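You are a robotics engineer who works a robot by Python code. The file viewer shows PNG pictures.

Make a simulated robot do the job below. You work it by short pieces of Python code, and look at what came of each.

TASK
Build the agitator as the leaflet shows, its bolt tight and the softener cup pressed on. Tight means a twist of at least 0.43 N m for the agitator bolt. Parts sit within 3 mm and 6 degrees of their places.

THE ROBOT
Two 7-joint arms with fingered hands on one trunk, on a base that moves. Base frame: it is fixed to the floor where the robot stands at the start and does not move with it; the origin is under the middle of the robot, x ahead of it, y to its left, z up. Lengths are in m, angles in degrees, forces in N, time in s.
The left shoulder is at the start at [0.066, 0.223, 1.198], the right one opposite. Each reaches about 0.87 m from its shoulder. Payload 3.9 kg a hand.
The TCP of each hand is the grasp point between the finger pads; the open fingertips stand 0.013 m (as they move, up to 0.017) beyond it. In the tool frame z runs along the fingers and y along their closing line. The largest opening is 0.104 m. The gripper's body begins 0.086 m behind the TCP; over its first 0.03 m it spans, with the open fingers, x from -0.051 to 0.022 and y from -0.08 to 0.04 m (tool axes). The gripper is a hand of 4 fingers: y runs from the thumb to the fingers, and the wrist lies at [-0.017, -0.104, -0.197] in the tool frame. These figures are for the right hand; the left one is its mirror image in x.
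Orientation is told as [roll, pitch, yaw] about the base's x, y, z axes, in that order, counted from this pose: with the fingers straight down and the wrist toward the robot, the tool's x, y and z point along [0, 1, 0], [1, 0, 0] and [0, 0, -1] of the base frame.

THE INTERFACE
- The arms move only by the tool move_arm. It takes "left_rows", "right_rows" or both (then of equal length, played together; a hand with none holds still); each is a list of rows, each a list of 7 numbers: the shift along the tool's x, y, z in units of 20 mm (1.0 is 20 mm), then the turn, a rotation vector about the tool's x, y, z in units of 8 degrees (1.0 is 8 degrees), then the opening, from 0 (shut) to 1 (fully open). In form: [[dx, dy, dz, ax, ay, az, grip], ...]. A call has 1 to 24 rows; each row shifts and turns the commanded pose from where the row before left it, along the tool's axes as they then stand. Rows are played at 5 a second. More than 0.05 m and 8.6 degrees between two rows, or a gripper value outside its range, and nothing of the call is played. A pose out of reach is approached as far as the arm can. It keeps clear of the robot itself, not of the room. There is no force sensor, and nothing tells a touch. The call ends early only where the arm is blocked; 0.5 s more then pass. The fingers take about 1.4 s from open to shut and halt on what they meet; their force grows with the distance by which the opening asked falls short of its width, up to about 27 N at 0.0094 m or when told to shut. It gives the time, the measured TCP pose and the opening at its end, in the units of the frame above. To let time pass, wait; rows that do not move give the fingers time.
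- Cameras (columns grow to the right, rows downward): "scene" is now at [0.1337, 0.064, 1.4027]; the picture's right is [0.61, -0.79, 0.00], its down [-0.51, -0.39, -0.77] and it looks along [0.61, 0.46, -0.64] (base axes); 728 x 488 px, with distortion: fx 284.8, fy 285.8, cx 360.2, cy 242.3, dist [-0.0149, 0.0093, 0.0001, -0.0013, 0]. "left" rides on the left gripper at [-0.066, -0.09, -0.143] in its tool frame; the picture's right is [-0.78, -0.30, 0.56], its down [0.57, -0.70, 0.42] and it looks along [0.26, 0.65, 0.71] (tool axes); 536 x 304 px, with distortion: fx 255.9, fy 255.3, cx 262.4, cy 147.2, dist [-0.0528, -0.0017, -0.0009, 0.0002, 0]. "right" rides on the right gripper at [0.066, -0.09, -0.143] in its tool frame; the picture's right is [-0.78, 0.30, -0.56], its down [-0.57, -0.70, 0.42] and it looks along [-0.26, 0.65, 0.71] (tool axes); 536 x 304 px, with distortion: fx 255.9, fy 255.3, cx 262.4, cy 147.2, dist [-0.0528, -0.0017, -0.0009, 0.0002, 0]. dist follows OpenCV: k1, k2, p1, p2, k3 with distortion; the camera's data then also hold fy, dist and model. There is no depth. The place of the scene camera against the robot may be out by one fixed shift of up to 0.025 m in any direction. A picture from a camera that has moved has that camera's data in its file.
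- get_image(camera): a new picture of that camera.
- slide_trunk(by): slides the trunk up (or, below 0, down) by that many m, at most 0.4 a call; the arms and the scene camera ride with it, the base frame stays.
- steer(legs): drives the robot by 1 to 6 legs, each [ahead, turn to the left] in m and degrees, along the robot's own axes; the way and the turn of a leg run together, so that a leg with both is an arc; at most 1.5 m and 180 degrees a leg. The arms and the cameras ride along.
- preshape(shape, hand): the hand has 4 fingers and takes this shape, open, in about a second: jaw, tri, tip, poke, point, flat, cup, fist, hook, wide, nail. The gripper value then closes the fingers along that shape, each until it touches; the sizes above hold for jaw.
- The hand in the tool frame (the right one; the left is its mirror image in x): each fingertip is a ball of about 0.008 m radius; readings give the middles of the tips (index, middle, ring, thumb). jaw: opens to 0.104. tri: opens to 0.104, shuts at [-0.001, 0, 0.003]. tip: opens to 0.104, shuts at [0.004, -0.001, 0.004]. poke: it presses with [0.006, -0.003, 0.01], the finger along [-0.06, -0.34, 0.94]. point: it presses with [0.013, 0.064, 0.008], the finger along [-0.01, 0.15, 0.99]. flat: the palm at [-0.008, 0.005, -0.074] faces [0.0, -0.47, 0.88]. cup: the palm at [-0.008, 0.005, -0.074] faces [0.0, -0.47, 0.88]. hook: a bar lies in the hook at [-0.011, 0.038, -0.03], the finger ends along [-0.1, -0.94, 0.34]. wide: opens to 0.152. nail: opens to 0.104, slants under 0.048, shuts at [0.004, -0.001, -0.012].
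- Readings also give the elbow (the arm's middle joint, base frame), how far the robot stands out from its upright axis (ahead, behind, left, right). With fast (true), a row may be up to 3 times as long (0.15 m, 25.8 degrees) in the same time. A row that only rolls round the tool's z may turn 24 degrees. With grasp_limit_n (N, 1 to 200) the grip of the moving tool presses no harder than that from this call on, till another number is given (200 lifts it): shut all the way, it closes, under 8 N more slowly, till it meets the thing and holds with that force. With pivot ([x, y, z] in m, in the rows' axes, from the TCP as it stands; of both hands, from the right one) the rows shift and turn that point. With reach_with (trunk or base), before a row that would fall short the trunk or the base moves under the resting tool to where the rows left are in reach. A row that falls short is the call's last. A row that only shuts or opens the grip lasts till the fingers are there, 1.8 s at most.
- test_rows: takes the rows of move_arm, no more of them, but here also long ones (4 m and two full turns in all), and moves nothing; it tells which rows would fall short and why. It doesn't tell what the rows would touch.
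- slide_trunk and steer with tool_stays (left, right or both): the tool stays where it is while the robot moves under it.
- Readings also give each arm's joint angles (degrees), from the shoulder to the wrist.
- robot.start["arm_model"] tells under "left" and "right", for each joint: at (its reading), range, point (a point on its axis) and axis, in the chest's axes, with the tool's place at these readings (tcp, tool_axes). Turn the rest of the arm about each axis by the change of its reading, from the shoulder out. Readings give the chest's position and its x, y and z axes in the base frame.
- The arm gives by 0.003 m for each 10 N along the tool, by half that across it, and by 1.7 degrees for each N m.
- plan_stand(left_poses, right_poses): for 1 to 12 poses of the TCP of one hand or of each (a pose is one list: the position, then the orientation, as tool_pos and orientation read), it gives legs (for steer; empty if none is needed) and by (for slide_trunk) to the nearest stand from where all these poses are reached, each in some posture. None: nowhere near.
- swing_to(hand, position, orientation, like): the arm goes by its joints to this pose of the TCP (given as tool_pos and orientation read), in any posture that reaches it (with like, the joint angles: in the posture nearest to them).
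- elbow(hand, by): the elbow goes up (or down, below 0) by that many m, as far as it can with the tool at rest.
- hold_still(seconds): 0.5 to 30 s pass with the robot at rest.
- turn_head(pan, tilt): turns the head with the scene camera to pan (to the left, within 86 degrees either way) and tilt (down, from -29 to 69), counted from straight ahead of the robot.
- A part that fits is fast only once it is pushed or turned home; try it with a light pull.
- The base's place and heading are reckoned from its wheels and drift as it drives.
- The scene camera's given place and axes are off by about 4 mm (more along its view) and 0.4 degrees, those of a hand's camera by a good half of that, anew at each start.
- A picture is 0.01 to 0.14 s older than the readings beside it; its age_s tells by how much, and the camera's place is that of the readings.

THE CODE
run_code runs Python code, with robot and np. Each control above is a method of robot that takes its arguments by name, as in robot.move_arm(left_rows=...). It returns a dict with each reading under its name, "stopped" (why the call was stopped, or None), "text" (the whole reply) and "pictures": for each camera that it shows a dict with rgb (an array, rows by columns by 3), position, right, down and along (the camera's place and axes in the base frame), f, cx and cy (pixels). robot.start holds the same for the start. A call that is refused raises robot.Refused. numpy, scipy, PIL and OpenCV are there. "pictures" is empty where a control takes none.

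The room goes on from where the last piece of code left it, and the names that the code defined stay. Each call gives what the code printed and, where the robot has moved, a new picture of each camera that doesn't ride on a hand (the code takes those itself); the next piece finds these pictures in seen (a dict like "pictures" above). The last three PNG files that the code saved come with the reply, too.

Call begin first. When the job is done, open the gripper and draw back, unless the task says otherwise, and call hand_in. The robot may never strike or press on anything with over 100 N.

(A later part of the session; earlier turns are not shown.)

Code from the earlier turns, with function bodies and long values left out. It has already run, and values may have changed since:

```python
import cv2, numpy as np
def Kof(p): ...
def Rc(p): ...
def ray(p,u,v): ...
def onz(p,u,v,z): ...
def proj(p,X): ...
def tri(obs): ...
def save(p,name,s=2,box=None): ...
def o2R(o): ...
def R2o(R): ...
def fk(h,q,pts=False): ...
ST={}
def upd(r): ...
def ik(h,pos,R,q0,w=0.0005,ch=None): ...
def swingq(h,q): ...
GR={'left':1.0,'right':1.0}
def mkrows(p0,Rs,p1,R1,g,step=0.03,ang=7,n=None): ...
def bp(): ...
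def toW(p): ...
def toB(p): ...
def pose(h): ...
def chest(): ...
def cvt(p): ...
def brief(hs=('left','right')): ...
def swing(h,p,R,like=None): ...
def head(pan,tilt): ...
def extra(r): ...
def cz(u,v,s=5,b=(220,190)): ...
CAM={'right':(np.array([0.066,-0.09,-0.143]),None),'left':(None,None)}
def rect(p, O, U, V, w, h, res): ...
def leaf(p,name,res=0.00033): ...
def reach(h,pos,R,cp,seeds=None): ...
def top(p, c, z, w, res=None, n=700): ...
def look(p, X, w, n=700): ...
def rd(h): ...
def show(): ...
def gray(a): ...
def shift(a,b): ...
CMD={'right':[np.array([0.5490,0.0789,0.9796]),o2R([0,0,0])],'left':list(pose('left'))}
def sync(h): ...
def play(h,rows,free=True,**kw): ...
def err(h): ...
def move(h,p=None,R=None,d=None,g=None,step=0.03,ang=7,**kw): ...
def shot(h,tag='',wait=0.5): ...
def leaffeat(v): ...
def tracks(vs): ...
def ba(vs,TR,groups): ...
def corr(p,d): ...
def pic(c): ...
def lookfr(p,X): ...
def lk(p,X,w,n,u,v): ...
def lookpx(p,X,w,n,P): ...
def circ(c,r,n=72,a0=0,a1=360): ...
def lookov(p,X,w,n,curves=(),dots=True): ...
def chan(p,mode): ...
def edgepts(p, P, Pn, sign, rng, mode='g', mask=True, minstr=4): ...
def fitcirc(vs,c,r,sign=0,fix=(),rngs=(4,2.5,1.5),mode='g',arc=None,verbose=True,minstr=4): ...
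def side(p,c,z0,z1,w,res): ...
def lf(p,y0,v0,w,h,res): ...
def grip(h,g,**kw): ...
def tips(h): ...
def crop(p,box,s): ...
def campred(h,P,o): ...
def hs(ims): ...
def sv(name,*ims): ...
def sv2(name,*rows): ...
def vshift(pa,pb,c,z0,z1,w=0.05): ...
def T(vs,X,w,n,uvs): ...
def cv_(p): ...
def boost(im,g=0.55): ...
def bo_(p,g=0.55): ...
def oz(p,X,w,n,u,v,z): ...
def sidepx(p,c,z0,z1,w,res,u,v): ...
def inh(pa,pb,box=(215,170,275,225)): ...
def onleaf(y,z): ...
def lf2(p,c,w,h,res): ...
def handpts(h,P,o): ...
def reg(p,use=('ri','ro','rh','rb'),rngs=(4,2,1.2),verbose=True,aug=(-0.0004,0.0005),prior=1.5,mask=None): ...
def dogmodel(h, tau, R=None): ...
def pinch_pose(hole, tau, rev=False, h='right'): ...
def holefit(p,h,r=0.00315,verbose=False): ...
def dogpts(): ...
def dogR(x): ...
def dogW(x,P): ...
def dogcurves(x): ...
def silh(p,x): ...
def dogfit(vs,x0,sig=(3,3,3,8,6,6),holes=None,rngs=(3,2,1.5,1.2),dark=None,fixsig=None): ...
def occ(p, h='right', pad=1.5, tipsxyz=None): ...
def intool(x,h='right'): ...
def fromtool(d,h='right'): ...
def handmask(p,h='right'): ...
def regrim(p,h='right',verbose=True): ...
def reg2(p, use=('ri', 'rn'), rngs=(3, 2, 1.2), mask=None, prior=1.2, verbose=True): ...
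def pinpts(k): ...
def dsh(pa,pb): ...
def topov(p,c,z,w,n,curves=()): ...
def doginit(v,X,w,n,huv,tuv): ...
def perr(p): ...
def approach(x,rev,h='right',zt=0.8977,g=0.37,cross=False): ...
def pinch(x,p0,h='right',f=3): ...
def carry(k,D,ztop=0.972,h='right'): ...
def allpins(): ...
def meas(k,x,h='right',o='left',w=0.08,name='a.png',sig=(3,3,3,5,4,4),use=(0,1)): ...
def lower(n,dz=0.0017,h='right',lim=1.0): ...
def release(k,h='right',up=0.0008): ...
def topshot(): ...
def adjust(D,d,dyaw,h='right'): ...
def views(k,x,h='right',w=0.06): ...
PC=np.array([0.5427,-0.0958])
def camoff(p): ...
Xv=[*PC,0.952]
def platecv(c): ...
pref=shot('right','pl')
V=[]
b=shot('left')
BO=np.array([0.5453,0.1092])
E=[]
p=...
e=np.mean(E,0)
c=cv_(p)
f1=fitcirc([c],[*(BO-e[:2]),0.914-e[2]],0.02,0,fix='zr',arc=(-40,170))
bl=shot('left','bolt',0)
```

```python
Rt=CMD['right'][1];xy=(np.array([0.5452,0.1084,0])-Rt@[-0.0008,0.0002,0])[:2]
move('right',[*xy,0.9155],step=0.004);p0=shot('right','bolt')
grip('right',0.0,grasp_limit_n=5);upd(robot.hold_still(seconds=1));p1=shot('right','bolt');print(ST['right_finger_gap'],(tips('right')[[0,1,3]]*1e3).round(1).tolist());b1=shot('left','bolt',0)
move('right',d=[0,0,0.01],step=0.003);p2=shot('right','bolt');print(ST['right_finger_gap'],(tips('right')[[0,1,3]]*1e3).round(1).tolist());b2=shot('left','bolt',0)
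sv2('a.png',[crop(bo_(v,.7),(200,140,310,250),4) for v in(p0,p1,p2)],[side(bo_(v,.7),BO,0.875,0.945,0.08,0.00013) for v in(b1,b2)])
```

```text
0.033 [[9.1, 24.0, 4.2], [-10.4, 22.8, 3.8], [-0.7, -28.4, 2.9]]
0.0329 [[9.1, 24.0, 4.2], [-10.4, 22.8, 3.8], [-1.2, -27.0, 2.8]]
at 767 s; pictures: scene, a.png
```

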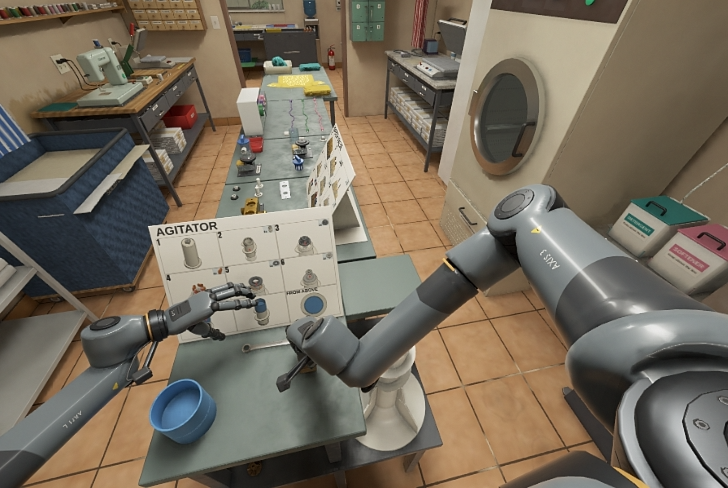

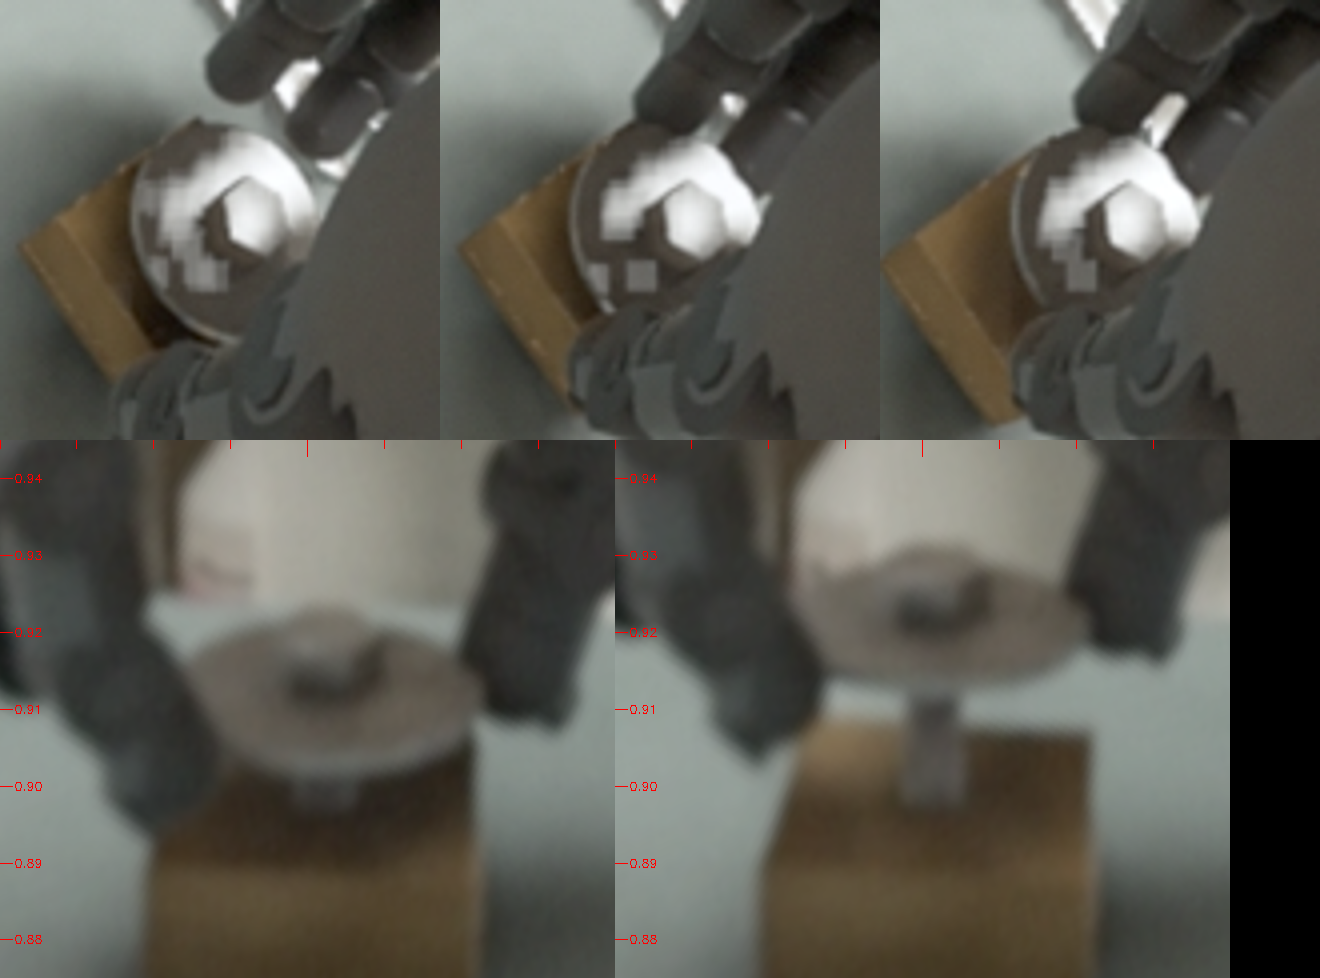

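```python
move('right',d=[0,0,0.02],step=0.004);move('right',d=[0,0,0.02],step=0.008);p3=shot('right','bolt');b3=shot('left','bolt',0);print(ST['right_finger_gap'],(tips('right')[[0,1,3]]*1e3).round(1).tolist(),CMD['right'][0])
sv('a.png',side(bo_(b3,.7),BO,0.895,0.985,0.08,0.00012),lookov(bo_(p3,.7),[*BO,0.955],0.08,750))
```

```text
0.033 [[9.1, 24.0, 4.2], [-10.4, 22.8, 3.8], [-0.1, -27.4, 3.6]] [0.5447 0.109  0.9655]
at 770 s; pictures: scene, a.png
```

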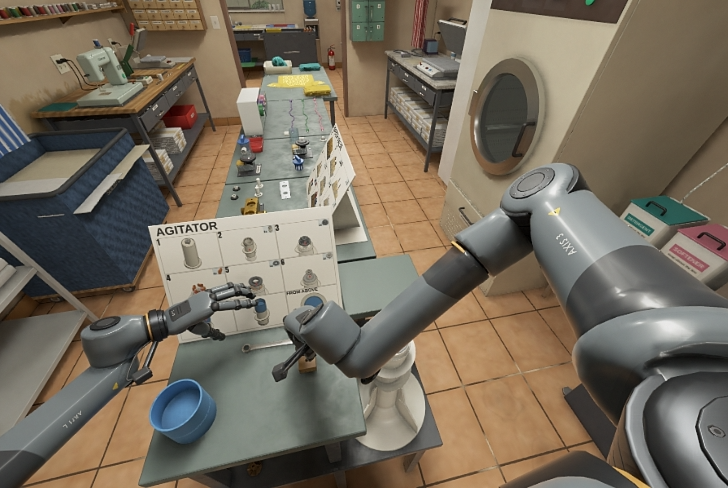

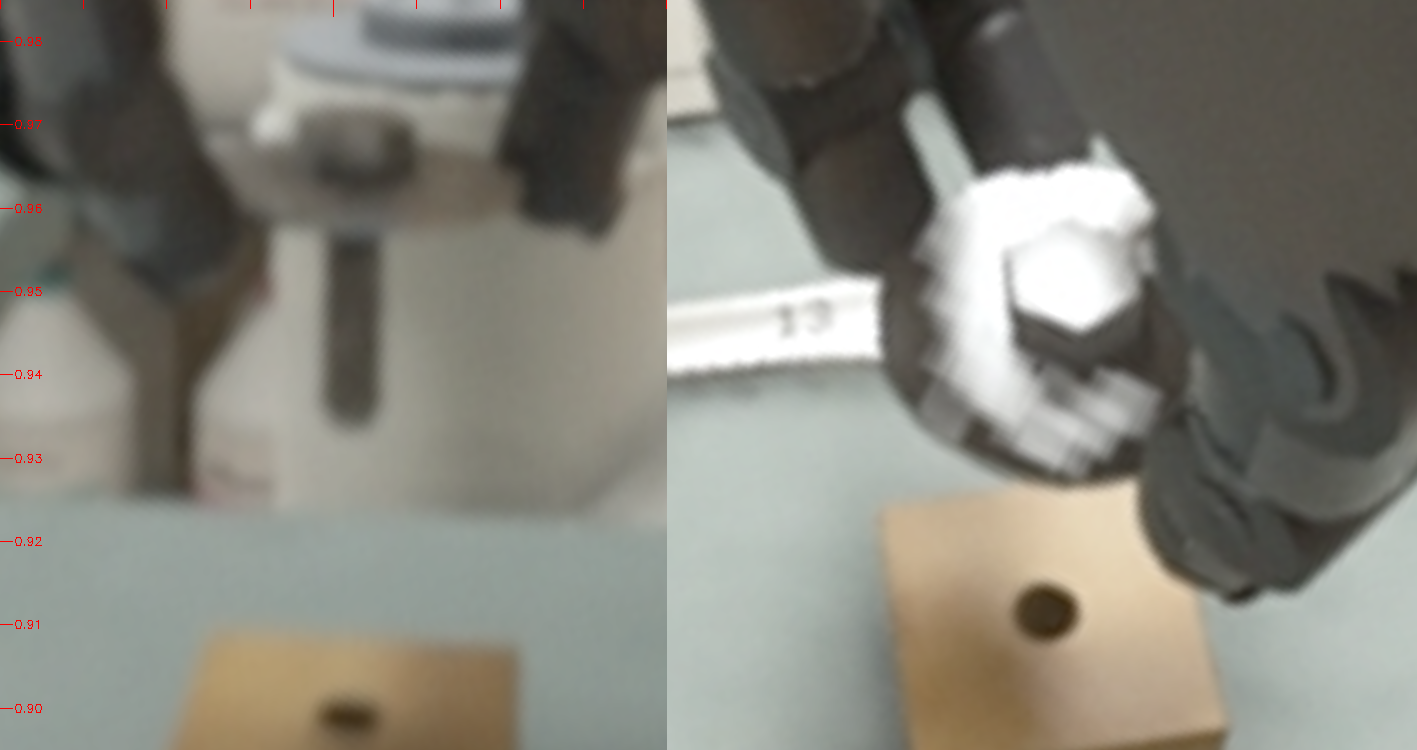

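```python
move('right',[*CMD['right'][0][:2],0.995],step=0.01);move('right',[*PC,0.995],step=0.015);move('right',[*PC,0.987],step=0.004)
move('left',[0.62,0.24,1.02]);move('left',[0.63,0.07,0.99],[0,-38,-65])
a=shot('right','bolt');b=shot('left','bolt',0);print(perr(a)*1e3)
move('left',[0.56,0.10,1.0],[0,-38,-35]);move('left',[0.52,0.03,1.0],[0,-38,-15]);c=shot('left','bolt');brief()
sv('a.png',side(bo_(b,.7),PC,0.935,1.0,0.06,0.0001),side(bo_(c,.7),PC,0.935,1.0,0.06,0.0001),lookov(bo_(a,.7),[*PC,0.965],0.07,600))
for v in(a,b,c):print(np.degrees(np.arctan2(*(PC-v['position'][:2])[::-1])))
```

```text
[-0.3749 -1.0317 -0.0435]
t 781.5 stop None base [0.0823 0.0626] 7.5 chestz 1.3618
  left [0.5204 0.0328 0.9991] [  0.1 -37.9 -15.3] gap 0.1038 jaw q [2.3, 23.1, -65.7, 106.2, -61.4, -45.3, 80.5] elb [0.13 0.39 1.08]
  right [ 0.5423 -0.0967  0.9853] [ 0.1  0.  25.1] gap 0.0323 tri q [72.0, 88.5, -122.1, 131.0, -3.8, -32.7, 99.6] elb [ 0.33 -0.4   1.4 ]
-9.273114628583174
-82.02641526878088
-28.825676430829766
at 781 s; pictures: scene, a.png
```

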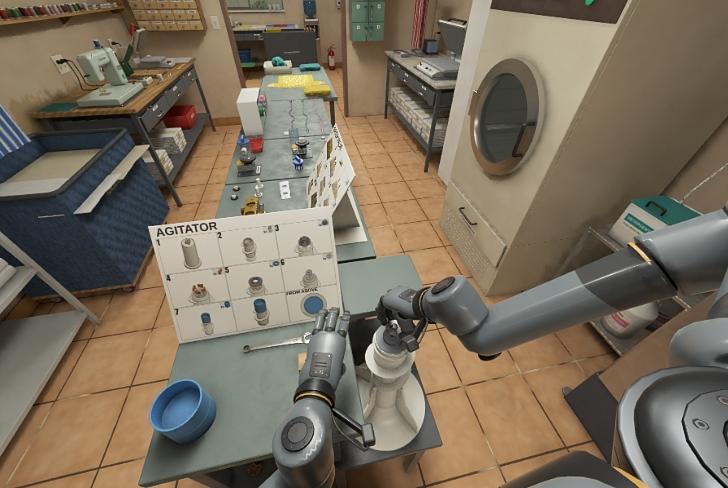

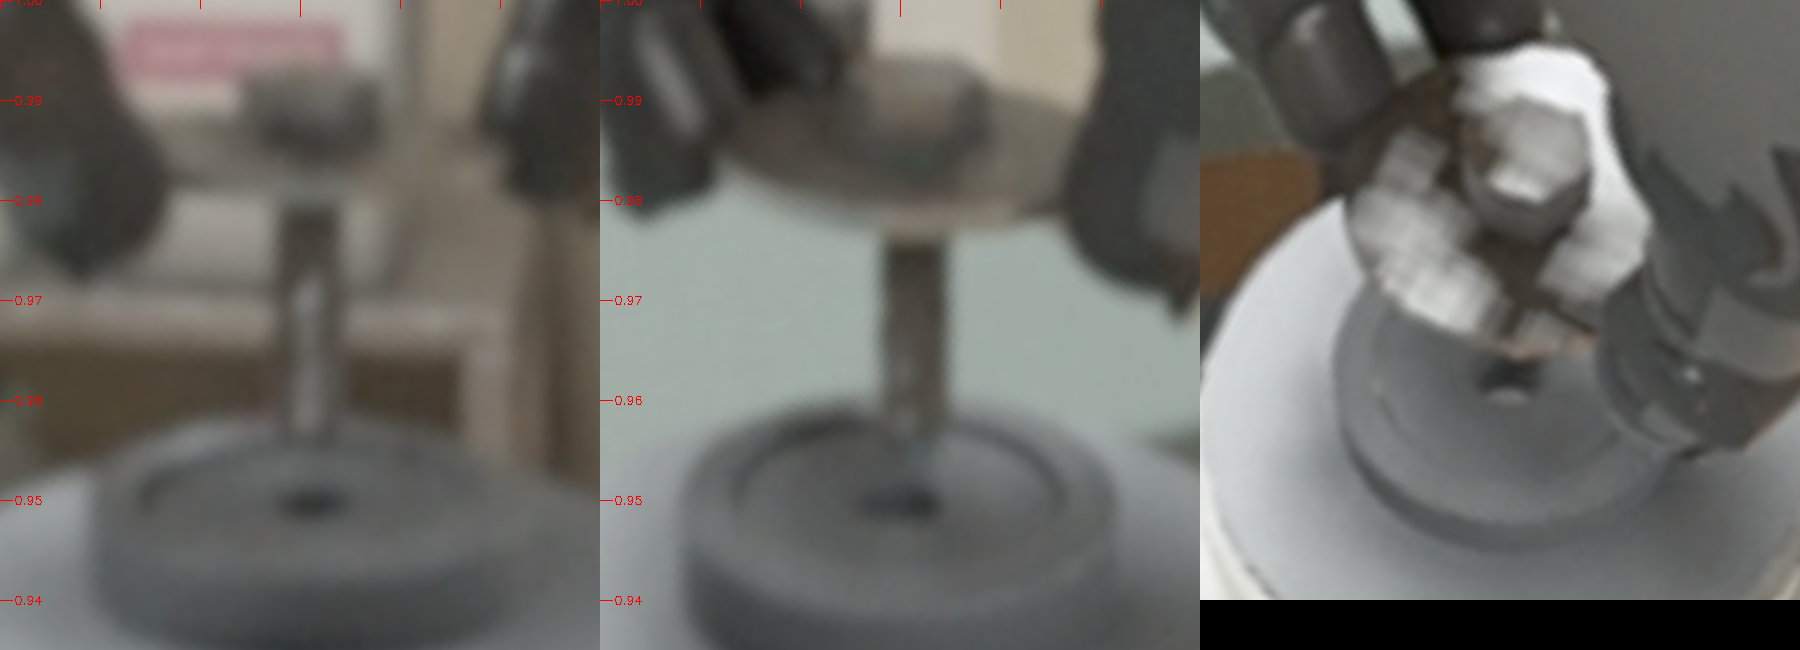

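```python
move('right',d=[-0.0004,0.0021,0]);c=shot('left','bolt');pref=shot('right','bolt',0);cs=[c]
for k in range(10):
    move('right',d=[0,0,-0.003]);p=shot('right','bolt');e=perr(p)*1e3
    print(CMD['right'][0][2].round(4),e.round(1),ST['right_finger_gap'])
    cs.append(shot('left','bolt',0))
    if e[2]>1.0:break
sv('a.png',*[side(bo_(v,.7),PC,0.935,1.0,0.06,0.00016) for v in (cs[0],cs[3],cs[-2],cs[-1])])
```

```text
0.984 [-0.6  0.2 -0.3] 0.0327
0.981 [ 0.2  0.  -1.5] 0.0325
0.978 [0.9 0.1 0.7] 0.0326
0.975 [-0.7 -0.1 -0.4] 0.0326
0.972 [-0.4  0.3  0.5] 0.0325
0.969 [-1.1  0.8 -0.6] 0.0325
0.966 [ 0.6 -0.8 -0.7] 0.0325
0.963 [ 1.4 -0.3 -0.5] 0.0326
0.96 [-0.6 -0.7 -1. ] 0.0326
0.957 [-0.2 -0.1  1.6] 0.0328
at 793 s; pictures: scene, a.png
```

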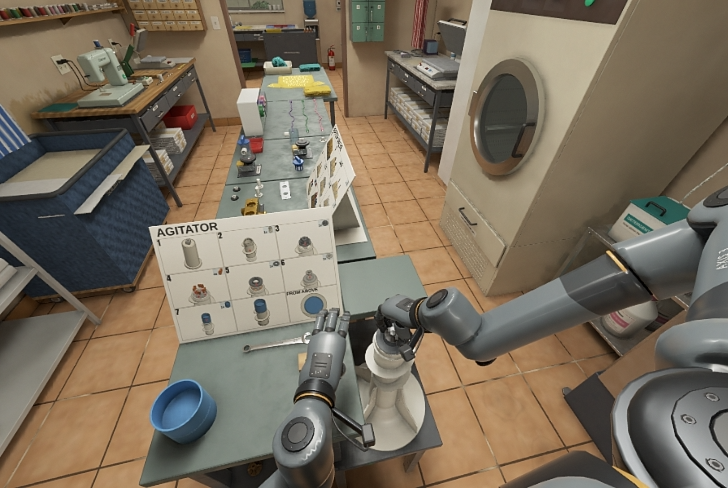

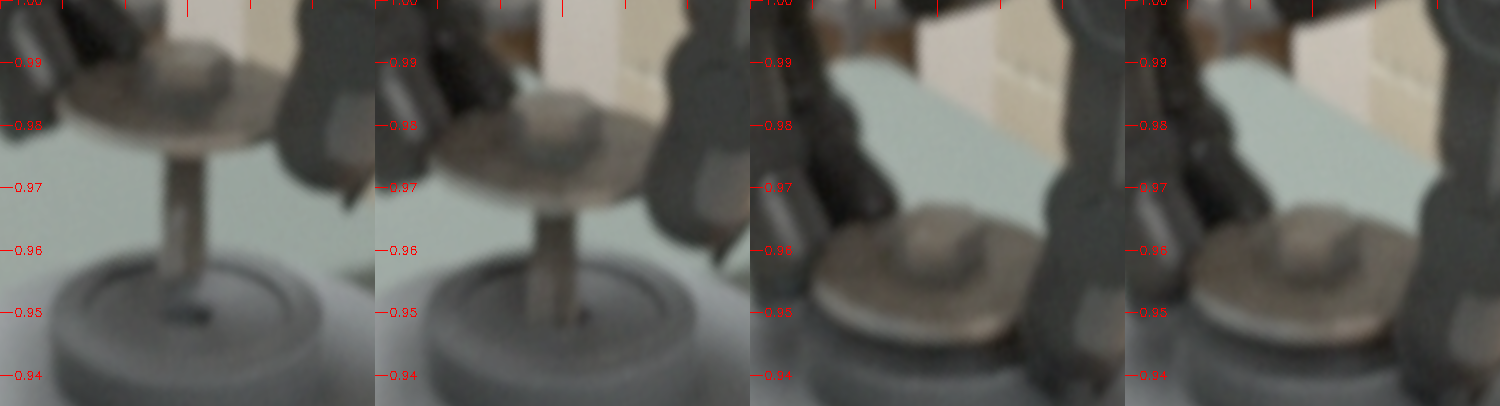

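```python
move('right',d=[0,0,0.002]);grip('right',0.5);c1=shot('left','bolt')
move('right',d=[0,0,0.03],step=0.01)
move('left',[0.56,0.10,1.0],[0,-38,-35]);move('left',[0.64,0.06,0.985],[0,-52,-65]);b=shot('left','bolt');brief(['left']);print(b['position'])
sv('a.png',side(bo_(cs[-1],.7),PC,0.93,0.98,0.06,0.00012),side(bo_(c1,.7),PC,0.93,0.98,0.06,0.00012),side(bo_(b,.7),PC,0.93,0.98,0.06,0.00012))
```

```text
t 800.2 stop None base [0.0823 0.0626] 7.5 chestz 1.362
  left [0.6383 0.0611 0.9834] [ -0.1 -51.9 -64.9] gap 0.1038 jaw q [20.1, 16.1, -37.5, 63.1, -45.1, 45.1, 63.8] elb [0.24 0.37 1.1 ]
[0.5092 0.1829 1.0027]
at 800 s; pictures: scene, a.png
```

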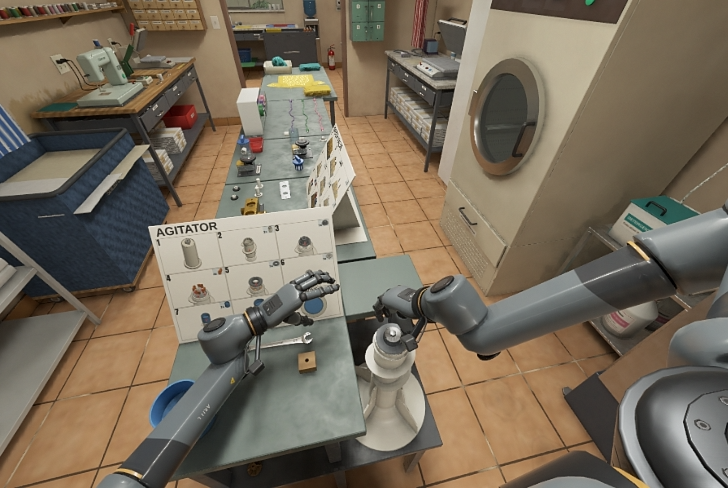

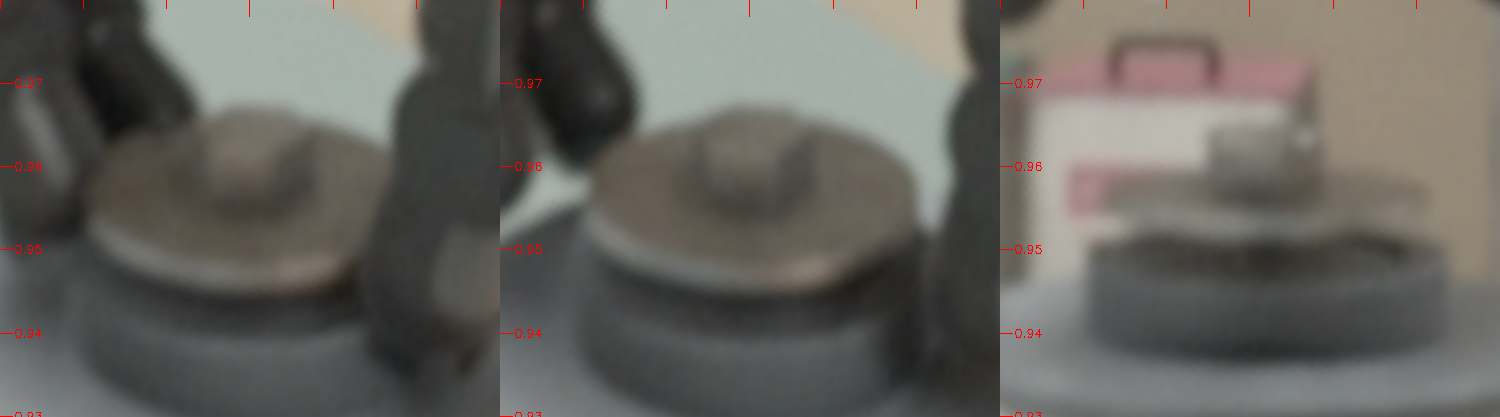

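```python
CT=np.array([-0.0015,-0.0005,0]);AX=np.array([0.5425,-0.0955])
def arc(psi0,psi1,z0,z1,g,ct=None,ax=None,st=8.0):
    ct=CT if ct is None else ct;ax=AX if ax is None else ax
    n=int(np.ceil(abs(psi1-psi0)/st));P,R=CMD['right'];rows=[]
    for i in range(1,n+1):
        ps=psi0+(psi1-psi0)*i/n;R1=o2R([0,0,ps]);P1=np.r_[ax,z0+(z1-z0)*i/n]-R1@ct
        rows+=mkrows(P,R,P1,R1,g,n=1);P,R=P1,R1
    return rows
def at(psi,z,g=None,**kw): 
    R1=o2R([0,0,psi]);return move('right',np.r_[AX,z]-R1@CT,R1,g=g,**kw)
at(25,0.975)
play('right',arc(25,105,0.975,0.975,0.5));brief(['right'])
r=robot.test_rows(right_rows=arc(105,-55,0.975,0.96,0.5));print(r['text'][:600])
```

```text
t 803.2 stop None base [0.0823 0.0626] 7.5 chestz 1.3589
  right [ 0.5399 -0.095   0.9742] [ -0.2  -0.3 105.1] gap 0.0518 tri q [81.5, 76.8, -125.7, 100.2, -22.6, 37.5, 63.7] elb [ 0.39 -0.35  1.41]
every row is in reach
right fingertips at the last pose, as now bent (base frame): [[0.524, 0.496, 0.955], [0.509, 0.51, 0.955], [0.522, 0.552, 1.013], [0.562, 0.553, 0.956]]
at 803 s; pictures: scene
```

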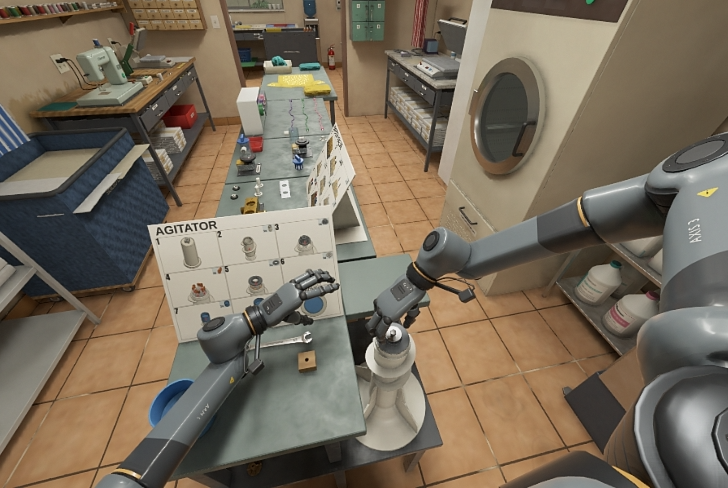

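```python
LS=[b]
def stroke(z0,z1,p0=105,p1=-55,f=5,pics=True):
    at(p0,z0,step=0.005);grip('right',0.0,grasp_limit_n=f);upd(robot.hold_still(seconds=0.5));g0=ST['right_finger_gap'];a0=shot('right','st',0)
    r=play('right',arc(p0,p1,z0,z1,0.0));a1=shot('right','st');e=err('right');g1=ST['right_finger_gap'];t=(tips('right')[[0,1,3]]*1e3).round(1).tolist()
    grip('right',0.48);at(p1,0.975,step=0.008);a2=shot('right','st',0.5);b=shot('left','st',0);LS.append(b)
    print('gap',g0,g1,'err',e,t)
    play('right',arc(p1,p0,0.975,0.975,0.48))
    return a0,a1,a2,b
S_=stroke(0.962,0.9597)
sv2('a.png',[crop(bo_(v,.7),(195,135,315,255),4) for v in S_[:3]],[side(bo_(v,.7),PC,0.93,0.98,0.06,0.00012) for v in LS[-2:]])
```

```text
gap 0.0336 0.0336 err (array([-0.1,  0.4,  0.5]), array([ 0.17, -0.25, -0.  ])) [[8.7, 23.1, 3.8], [-10.3, 23.3, 4.1], [0.1, -25.9, 3.1]]
at 818 s; pictures: scene, a.png
```

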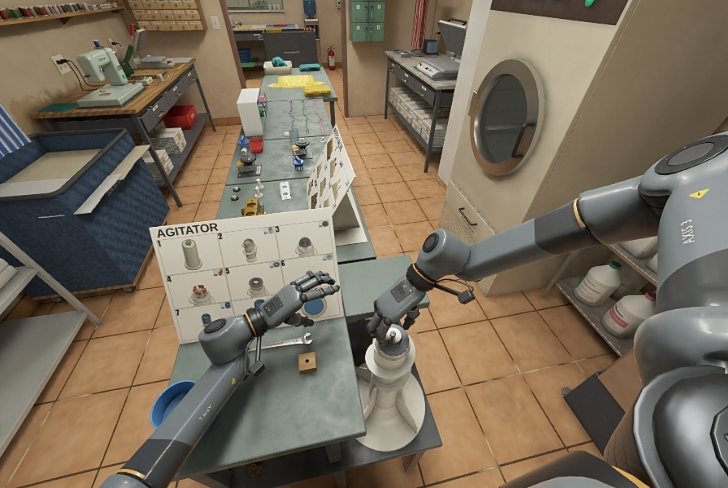

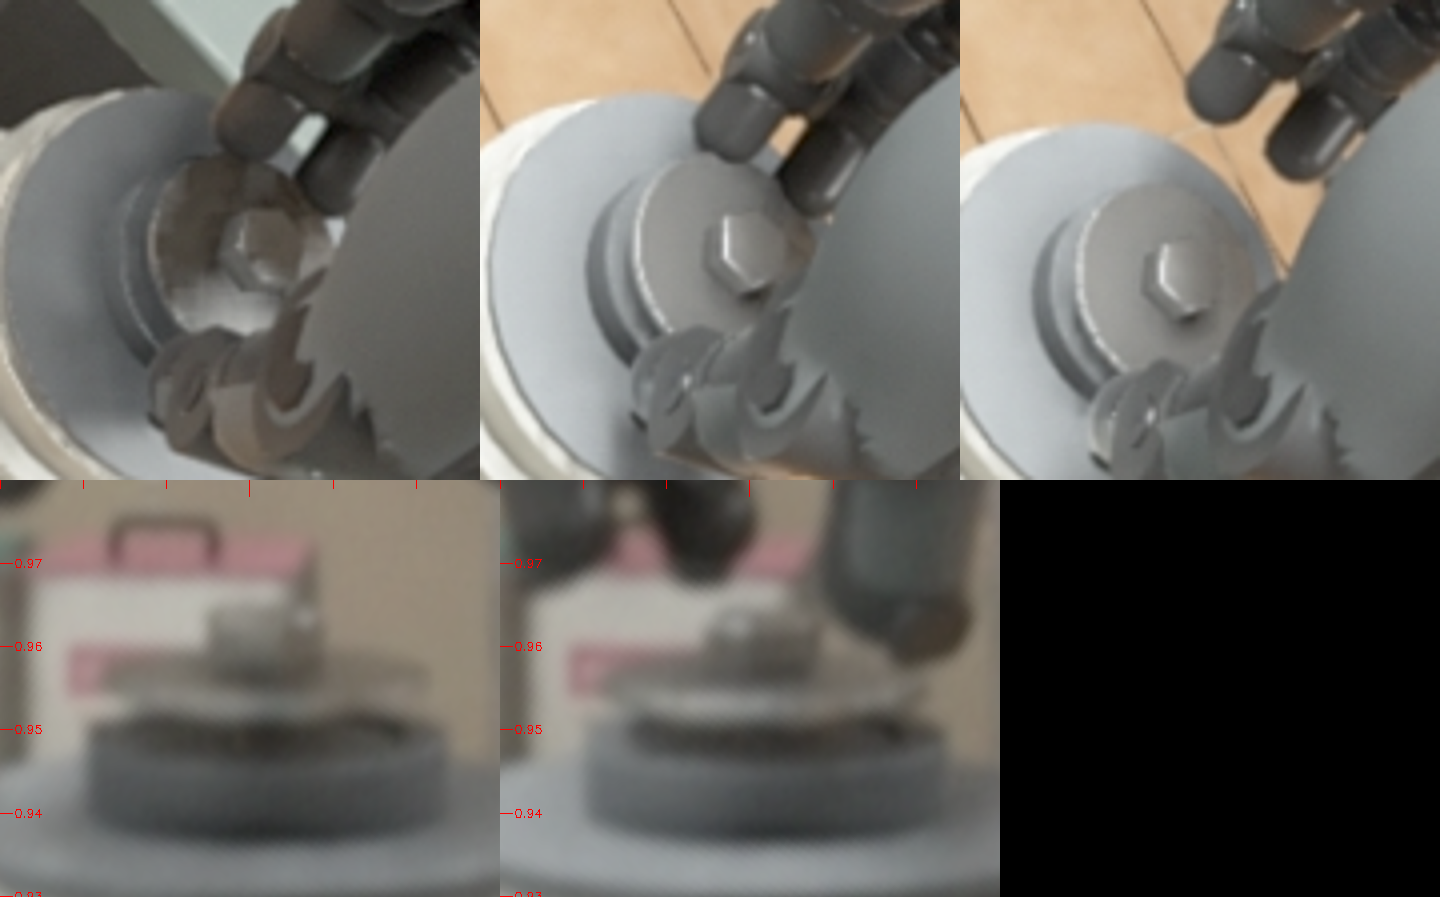

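```python
SS_=[stroke(0.9615,0.9595) for k in range(3)]
sv2('a.png',[crop(bo_(v,.7),(205,145,305,245),2.7) for s in SS_ for v in s[:2]],[side(bo_(v,.7),PC,0.93,0.98,0.06,0.00015) for v in LS[-4:]])
```

```text
gap 0.0317 0.0316 err (array([-0.7,  0.6, -0.3]), array([-0.02, -0.14, -0.1 ])) [[9.4, 23.0, 3.7], [-11.5, 22.2, 3.7], [0.1, -26.8, 4.2]]
gap 0.0315 0.0293 err (array([-0.2, -0.5,  3.6]), array([-0.24, -0.53,  0.1 ])) [[9.9, 20.3, 2.9], [-11.1, 20.4, 3.8], [-1.0, -25.0, 2.9]]
gap 0.0306 0.0302 err (array([ 0.6, -0.9,  3.6]), array([-0.16, -0.47, -0.3 ])) [[9.1, 19.7, 2.9], [-11.1, 20.1, 2.7], [-0.3, -26.9, 2.7]]
at 863 s; pictures: scene, a.png
```

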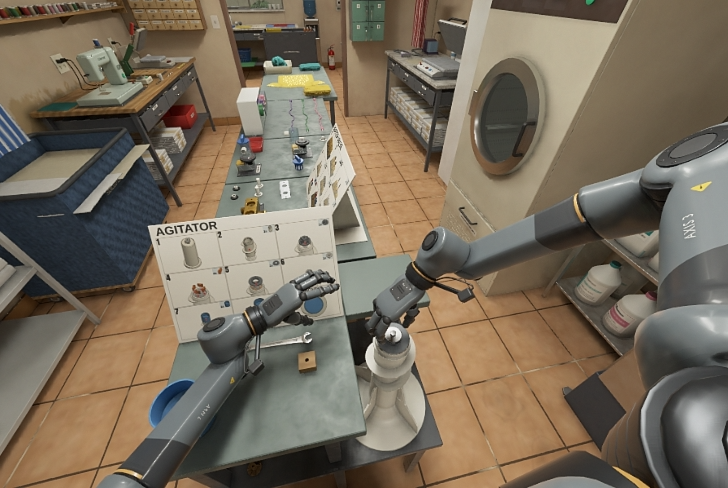

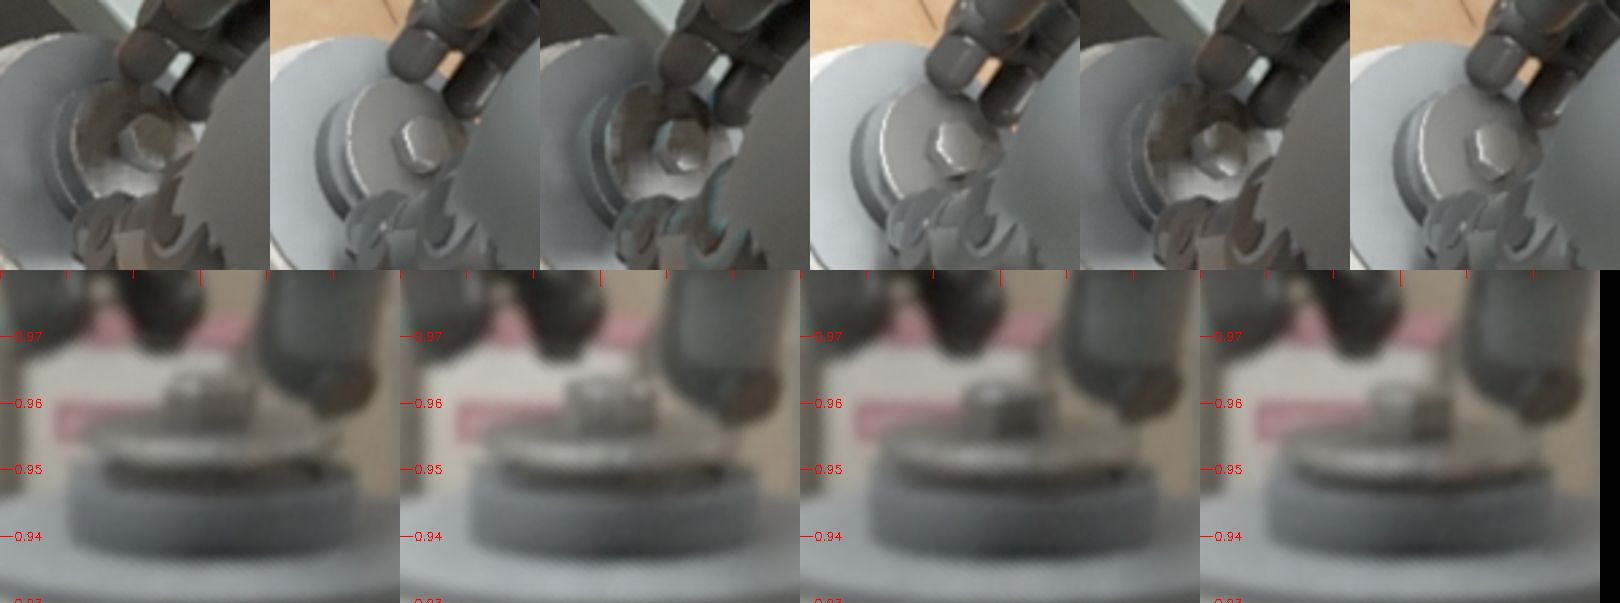

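```python
SS_=[stroke(0.9598,0.9585,f=3) for k in range(3)]
sv2('a.png',[crop(bo_(v,.7),(205,145,305,245),2.7) for s in SS_ for v in s[:2]],[side(bo_(v,.7),PC,0.93,0.98,0.06,0.00015) for v in LS[-4:]])
```

```text
gap 0.0305 0.0323 err (array([-0.8,  0.2, -0.1]), array([-0.33, -0.23,  0.1 ])) [[8.9, 23.2, 4.6], [-11.9, 22.8, 5.2], [0.4, -27.1, 2.5]]
gap 0.0321 0.0305 err (array([-0.1,  2.5, -0.4]), array([-0.25, -0.17, -0.  ])) [[9.0, 22.1, 4.4], [-11.2, 24.4, 4.3], [-0.3, -24.2, 3.4]]
gap 0.0309 0.0318 err (array([ 2.2,  1.4, -1.3]), array([ 0.01, -0.36, -0.2 ])) [[8.4, 21.5, 4.3], [-10.9, 23.1, 3.7], [-0.4, -27.7, 2.2]]
at 909 s; pictures: scene, a.png
```

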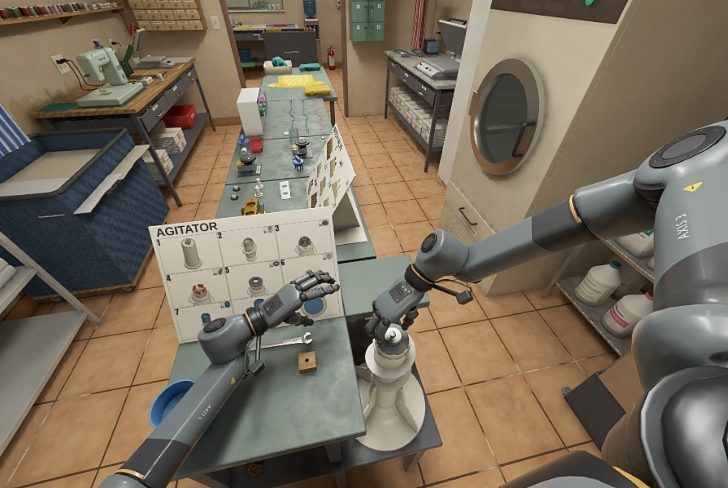

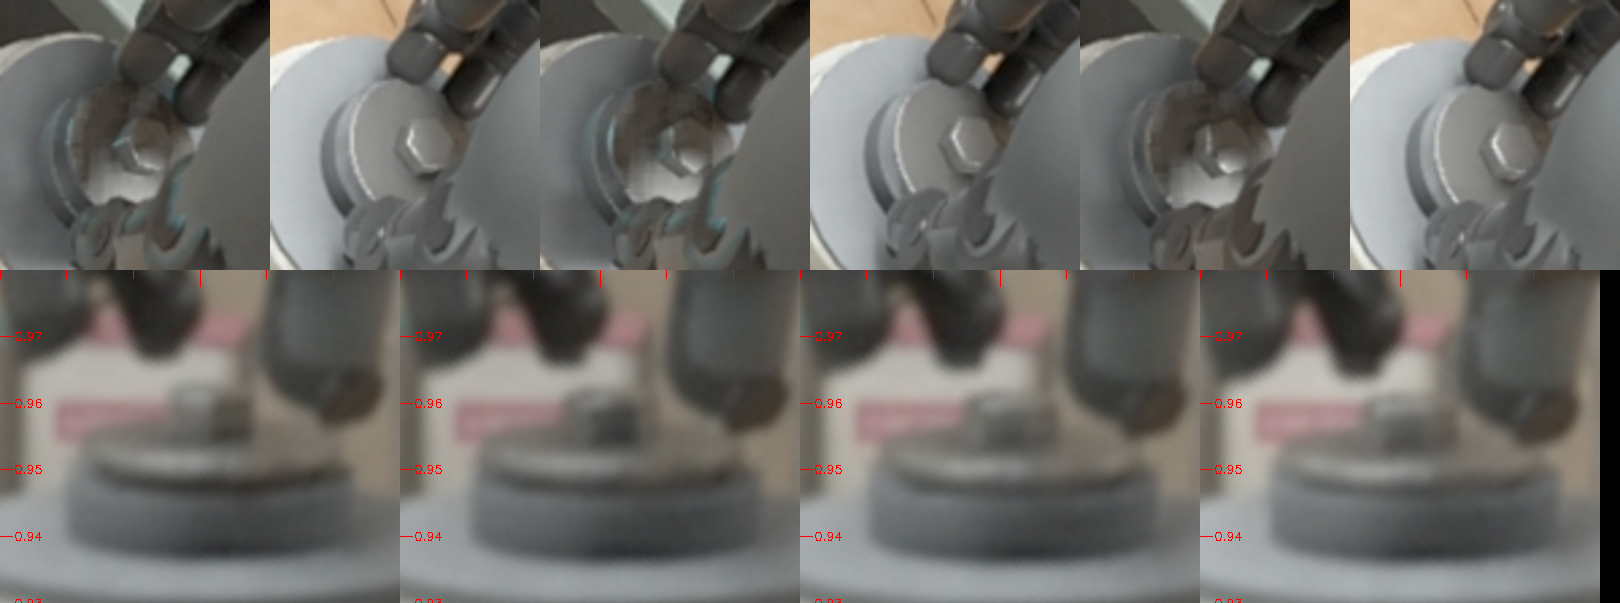

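```python
SS_=[stroke(0.9595,0.9583,f=3) for k in range(2)]
sv2('a.png',[crop(bo_(v,.7),(215,155,295,235),5) for s in SS_ for v in s[:2]],[side(bo_(v,.7),PC,0.93,0.98,0.06,0.00015) for v in LS[-4:]])
```

```text
gap 0.0321 0.0305 err (array([ 2.3,  1.1, -0.3]), array([-0.33, -0.23, -0.  ])) [[9.2, 19.6, 3.6], [-11.2, 23.4, 3.7], [-0.7, -28.8, 1.9]]
gap 0.0328 0.0336 err (array([ 2. ,  0.8, -1.9]), array([-0.32, -0.59,  0.  ])) [[9.1, 21.2, 4.1], [-10.9, 23.4, 3.6], [0.3, -28.1, 3.1]]
at 939 s; pictures: scene, a.png
```

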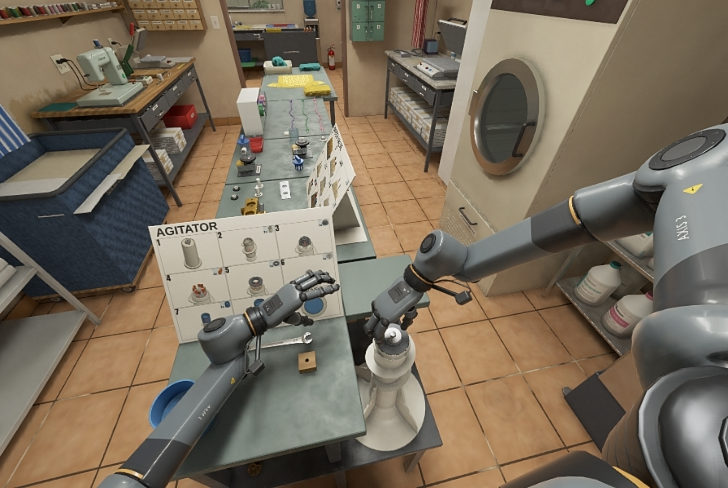

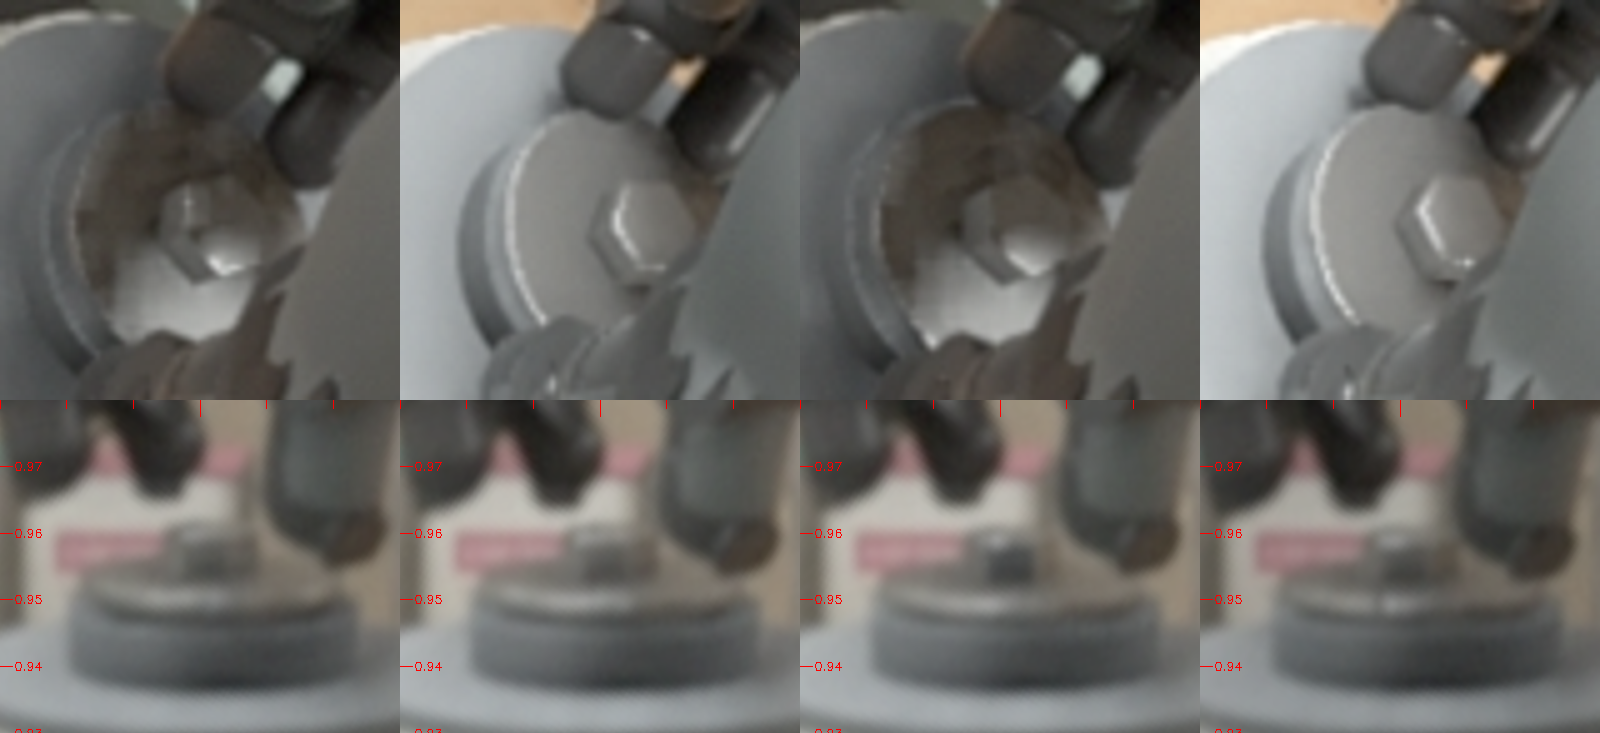

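```python
def viewpose(h,X,o,uv,dist):
    R=o2R(o);M=R@CAM[h][1];d=M@np.array([(uv[0]-262)/256,(uv[1]-147)/256,1]);d/=np.linalg.norm(d);C=np.array(X)-d*dist;return C-R@CAM[h][0],C,d
XF=np.r_[PC,0.952]
for o in([0,-45,30],[0,-50,30],[0,-45,50],[0,-50,0]):
    P,C,d=viewpose('right',XF,o,(110,130),0.12);hp=handpts('right',P,o);print(o,P,C,np.degrees(np.arcsin(d[2])),np.hypot(*(hp[:,:2]-PC).T).round(3),hp[:,2].round(3),reach('right',P,o2R(o),chest()[0]))
```

```text
[0, -45, 30] [ 0.6357 -0.145   0.9514] [ 0.4579 -0.1726  0.9883] -17.599727320432656 [0.136 0.167 0.09  0.09  0.154 0.07  0.153 0.111 0.189] [0.991 0.992 0.894 1.043 1.043 0.951 1.001 0.989 1.017] [ -8.404   36.0838 -24.84    92.0751  -9.7515  15.4464  37.55  ]
[0, -50, 30] [ 0.6356 -0.1451  0.9563] [ 0.4555 -0.1739  0.9784] -12.708995403210913 [0.133 0.164 0.091 0.084 0.15  0.07  0.155 0.114 0.194] [1.001 1.002 0.896 1.048 1.048 0.949 0.995 0.979 1.003] [ -8.4122  36.9171 -26.5869  92.7971   5.0738  19.3579  23.5052]
[0, -45, 50] [ 0.6469 -0.1102  0.9514] [ 0.4893 -0.1969  0.9883] -17.599727320432653 [0.136 0.167 0.09  0.09  0.154 0.07  0.153 0.111 0.189] [0.991 0.992 0.894 1.043 1.043 0.951 1.001 0.989 1.017] [  9.5112  48.6485 -43.8043  80.5564  -3.4637  32.2335  43.3502]
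[0, -50, 0] [ 0.5985 -0.1849  0.9563] [ 0.4281 -0.1199  0.9784] -12.708995403210913 [0.133 0.164 0.091 0.084 0.15  0.07  0.155 0.114 0.194] [1.001 1.002 0.896 1.048 1.048 0.949 0.995 0.979 1.003] [ 15.6172  65.3837 -73.557   96.5766 -73.0131 -61.398  142.8381]
at 939 s; pictures: none, as the robot has not moved
```

```python
o=[0,-50,30];P,C,d=viewpose('right',XF,o,(95,125),0.135);print(P,C)
move('right',[0.57,-0.17,1.02],[0,0,60]);move('right',[P[0],P[1],1.02],o);move('right',P,step=0.015);v=shot('right','gap');SIDEPOSE=(P,o);GV=[v]
sv('a.png',side(bo_(v,.8),PC,0.915,0.97,0.1,0.00008))
```

```text
[ 0.6289 -0.1589  0.9608] [ 0.4489 -0.1878  0.983 ]
at 946 s; pictures: scene, a.png
```

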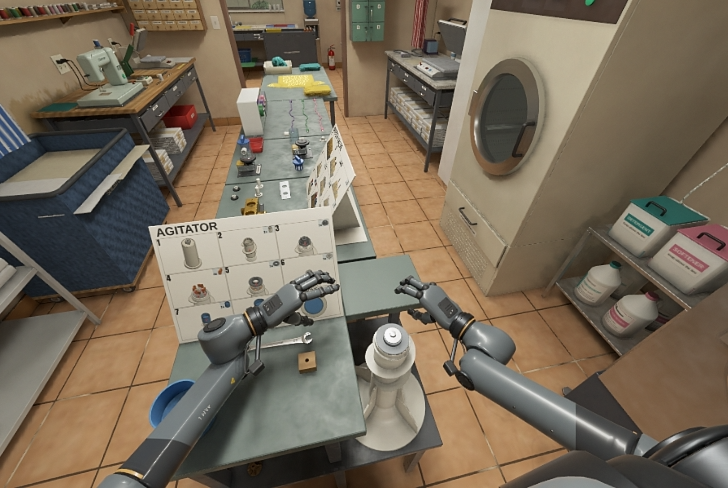

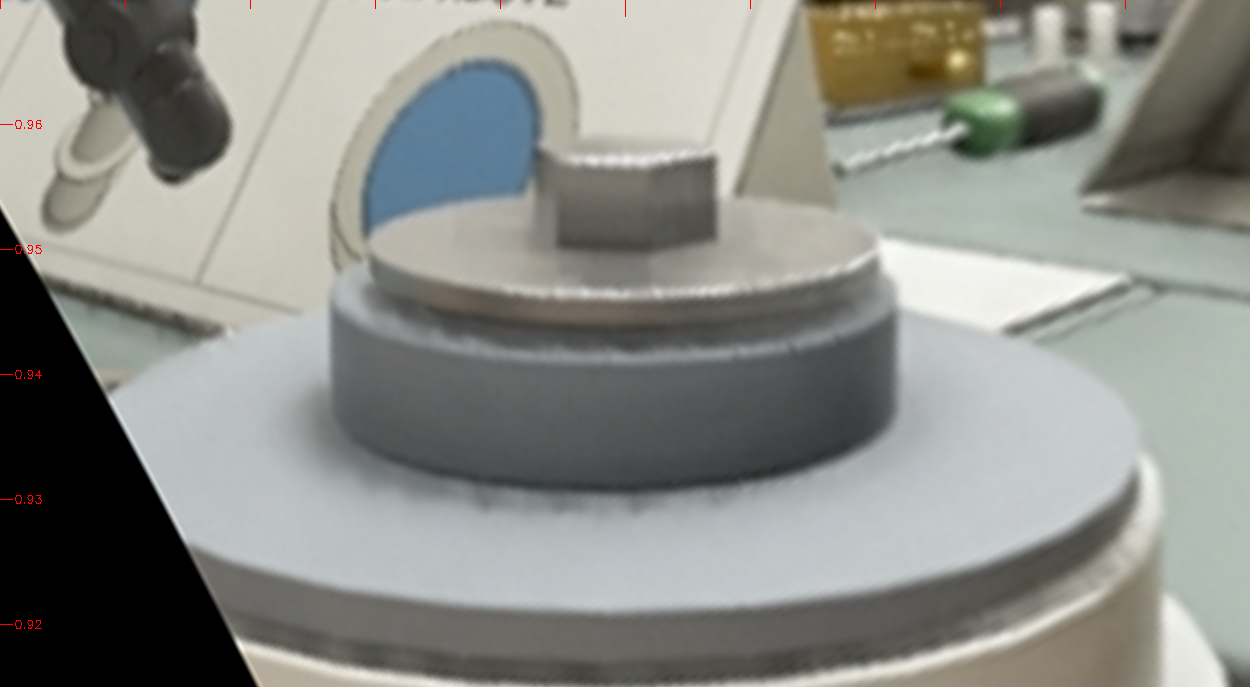

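```python
brief();print(CMD,GR,CT,AX)
print({k:v for k,v in ST.items() if k not in('arm_model',)})
s=pic('scene');save(s,'a.png',2)
a=pic('left');b=pic('right');sv('b.png',crop(a,(0,0,536,304),1.5),crop(b,(0,0,536,304),1.5))
```

```text
t 945.6 stop None base [0.0823 0.0626] 7.5 chestz 1.3617
  left [0.6385 0.0613 0.9851] [ -0.1 -51.8 -64.9] gap 0.1038 jaw q [20.0, 15.9, -37.1, 63.0, -45.6, 45.3, 63.9] elb [0.24 0.36 1.1 ]
  right [ 0.6281 -0.1545  0.9565] [  0.4 -50.1  29.6] gap 0.0499 tri q [-18.0, 46.6, -23.4, 101.8, 32.2, 21.2, 3.1] elb [ 0.15 -0.36  1.16]
{'right': [array([ 0.6289, -0.1589,  0.9608]), array([[-0.5   ,  0.5567,  0.6634],
       [ 0.866 ,  0.3214,  0.383 ],
       [-0.    ,  0.766 , -0.6428]])], 'left': [array([0.64 , 0.06 , 0.985]), array([[ 0.9063,  0.2602,  0.333 ],
       [ 0.4226, -0.558 , -0.7142],
       [-0.    ,  0.788 , -0.6157]])]} {'left': 1.0, 'right': 0.48} [-0.0015 -0.0005  0.    ] [ 0.5425 -0.0955]
{'stopped': None, 'time_s': 945.6, 'left_tool_pos': [0.7114, 0.4671, 0.9851], 'left_orientation': [-0.1, -51.8, -142.7], 'left_finger_gap': 0.1038, 'left_shape': 'jaw', 'left_fingertips': [[-0.0121, 0.0586, 0.0032], [0.0116, 0.0595, 0.0043], [0.0346, 0.06, 0.0004], [0.0002, -0.0602, 0.0015]], 'left_joint angles': [20.0, 15.9, -37.1, 63.0, -45.6, 45.3, 63.9], 'left_elbow': [0.9226, 0.9182, 1.105], 'right_tool_pos': [0.4983, 0.4316, 0.9565], 'right_orientation': [0.4, -50.1, -48.2], 'right_finger_gap': 0.0499, 'right_shape': 'tri', 'right_fingertips': [[0.0099, 0.0335, 0.0039], [-0.0111, 0.0337, 0.0039], [-0.0302, -0.0062, -0.0538], [0.0001, -0.0336, 0.0026]], 'right_joint angles': [-18.0, 46.6, -23.4, 101.8, 32.2, 21.2, 3.1], 'right_elbow': [0.2002, 0.8597, 1.1581], 'trunk travel left (down, up)': [-0.815, 0.125], 'robot x, y, heading': [0.5952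, 1.011, -70.3], 'stands out': [0.608, 0.241, 0.356, 0.501], 'chest position': [0.5963, 1.013, 1.3617], 'chest axes': [[0.3347, -0.9423, -0.0002], [0.9423, 0.3347, 0.0001], [0.0, -0.0002, 1.0]], 'head pan, tilt': [-18.0, 42.0], "left joints allow a turn about the tool's z of": [250.0, -200.0], 'left hand out of reach, approached as far as the arm can': 'row 1 (row 1: joint 4 at its end (1 is at the shoulder); short by 0.023 m and 3.0 degrees)', "right joints allow a turn about the tool's z of": [40.0, -250.0], 'right hand out of reach, approached as far as the arm can': "row 5 (row 5: the arm would meet the robot's body; short by 0.015 m and 1.0 degrees)", 'cut short': 'leg 2'}
at 946 s; pictures: a.png, b.png
```

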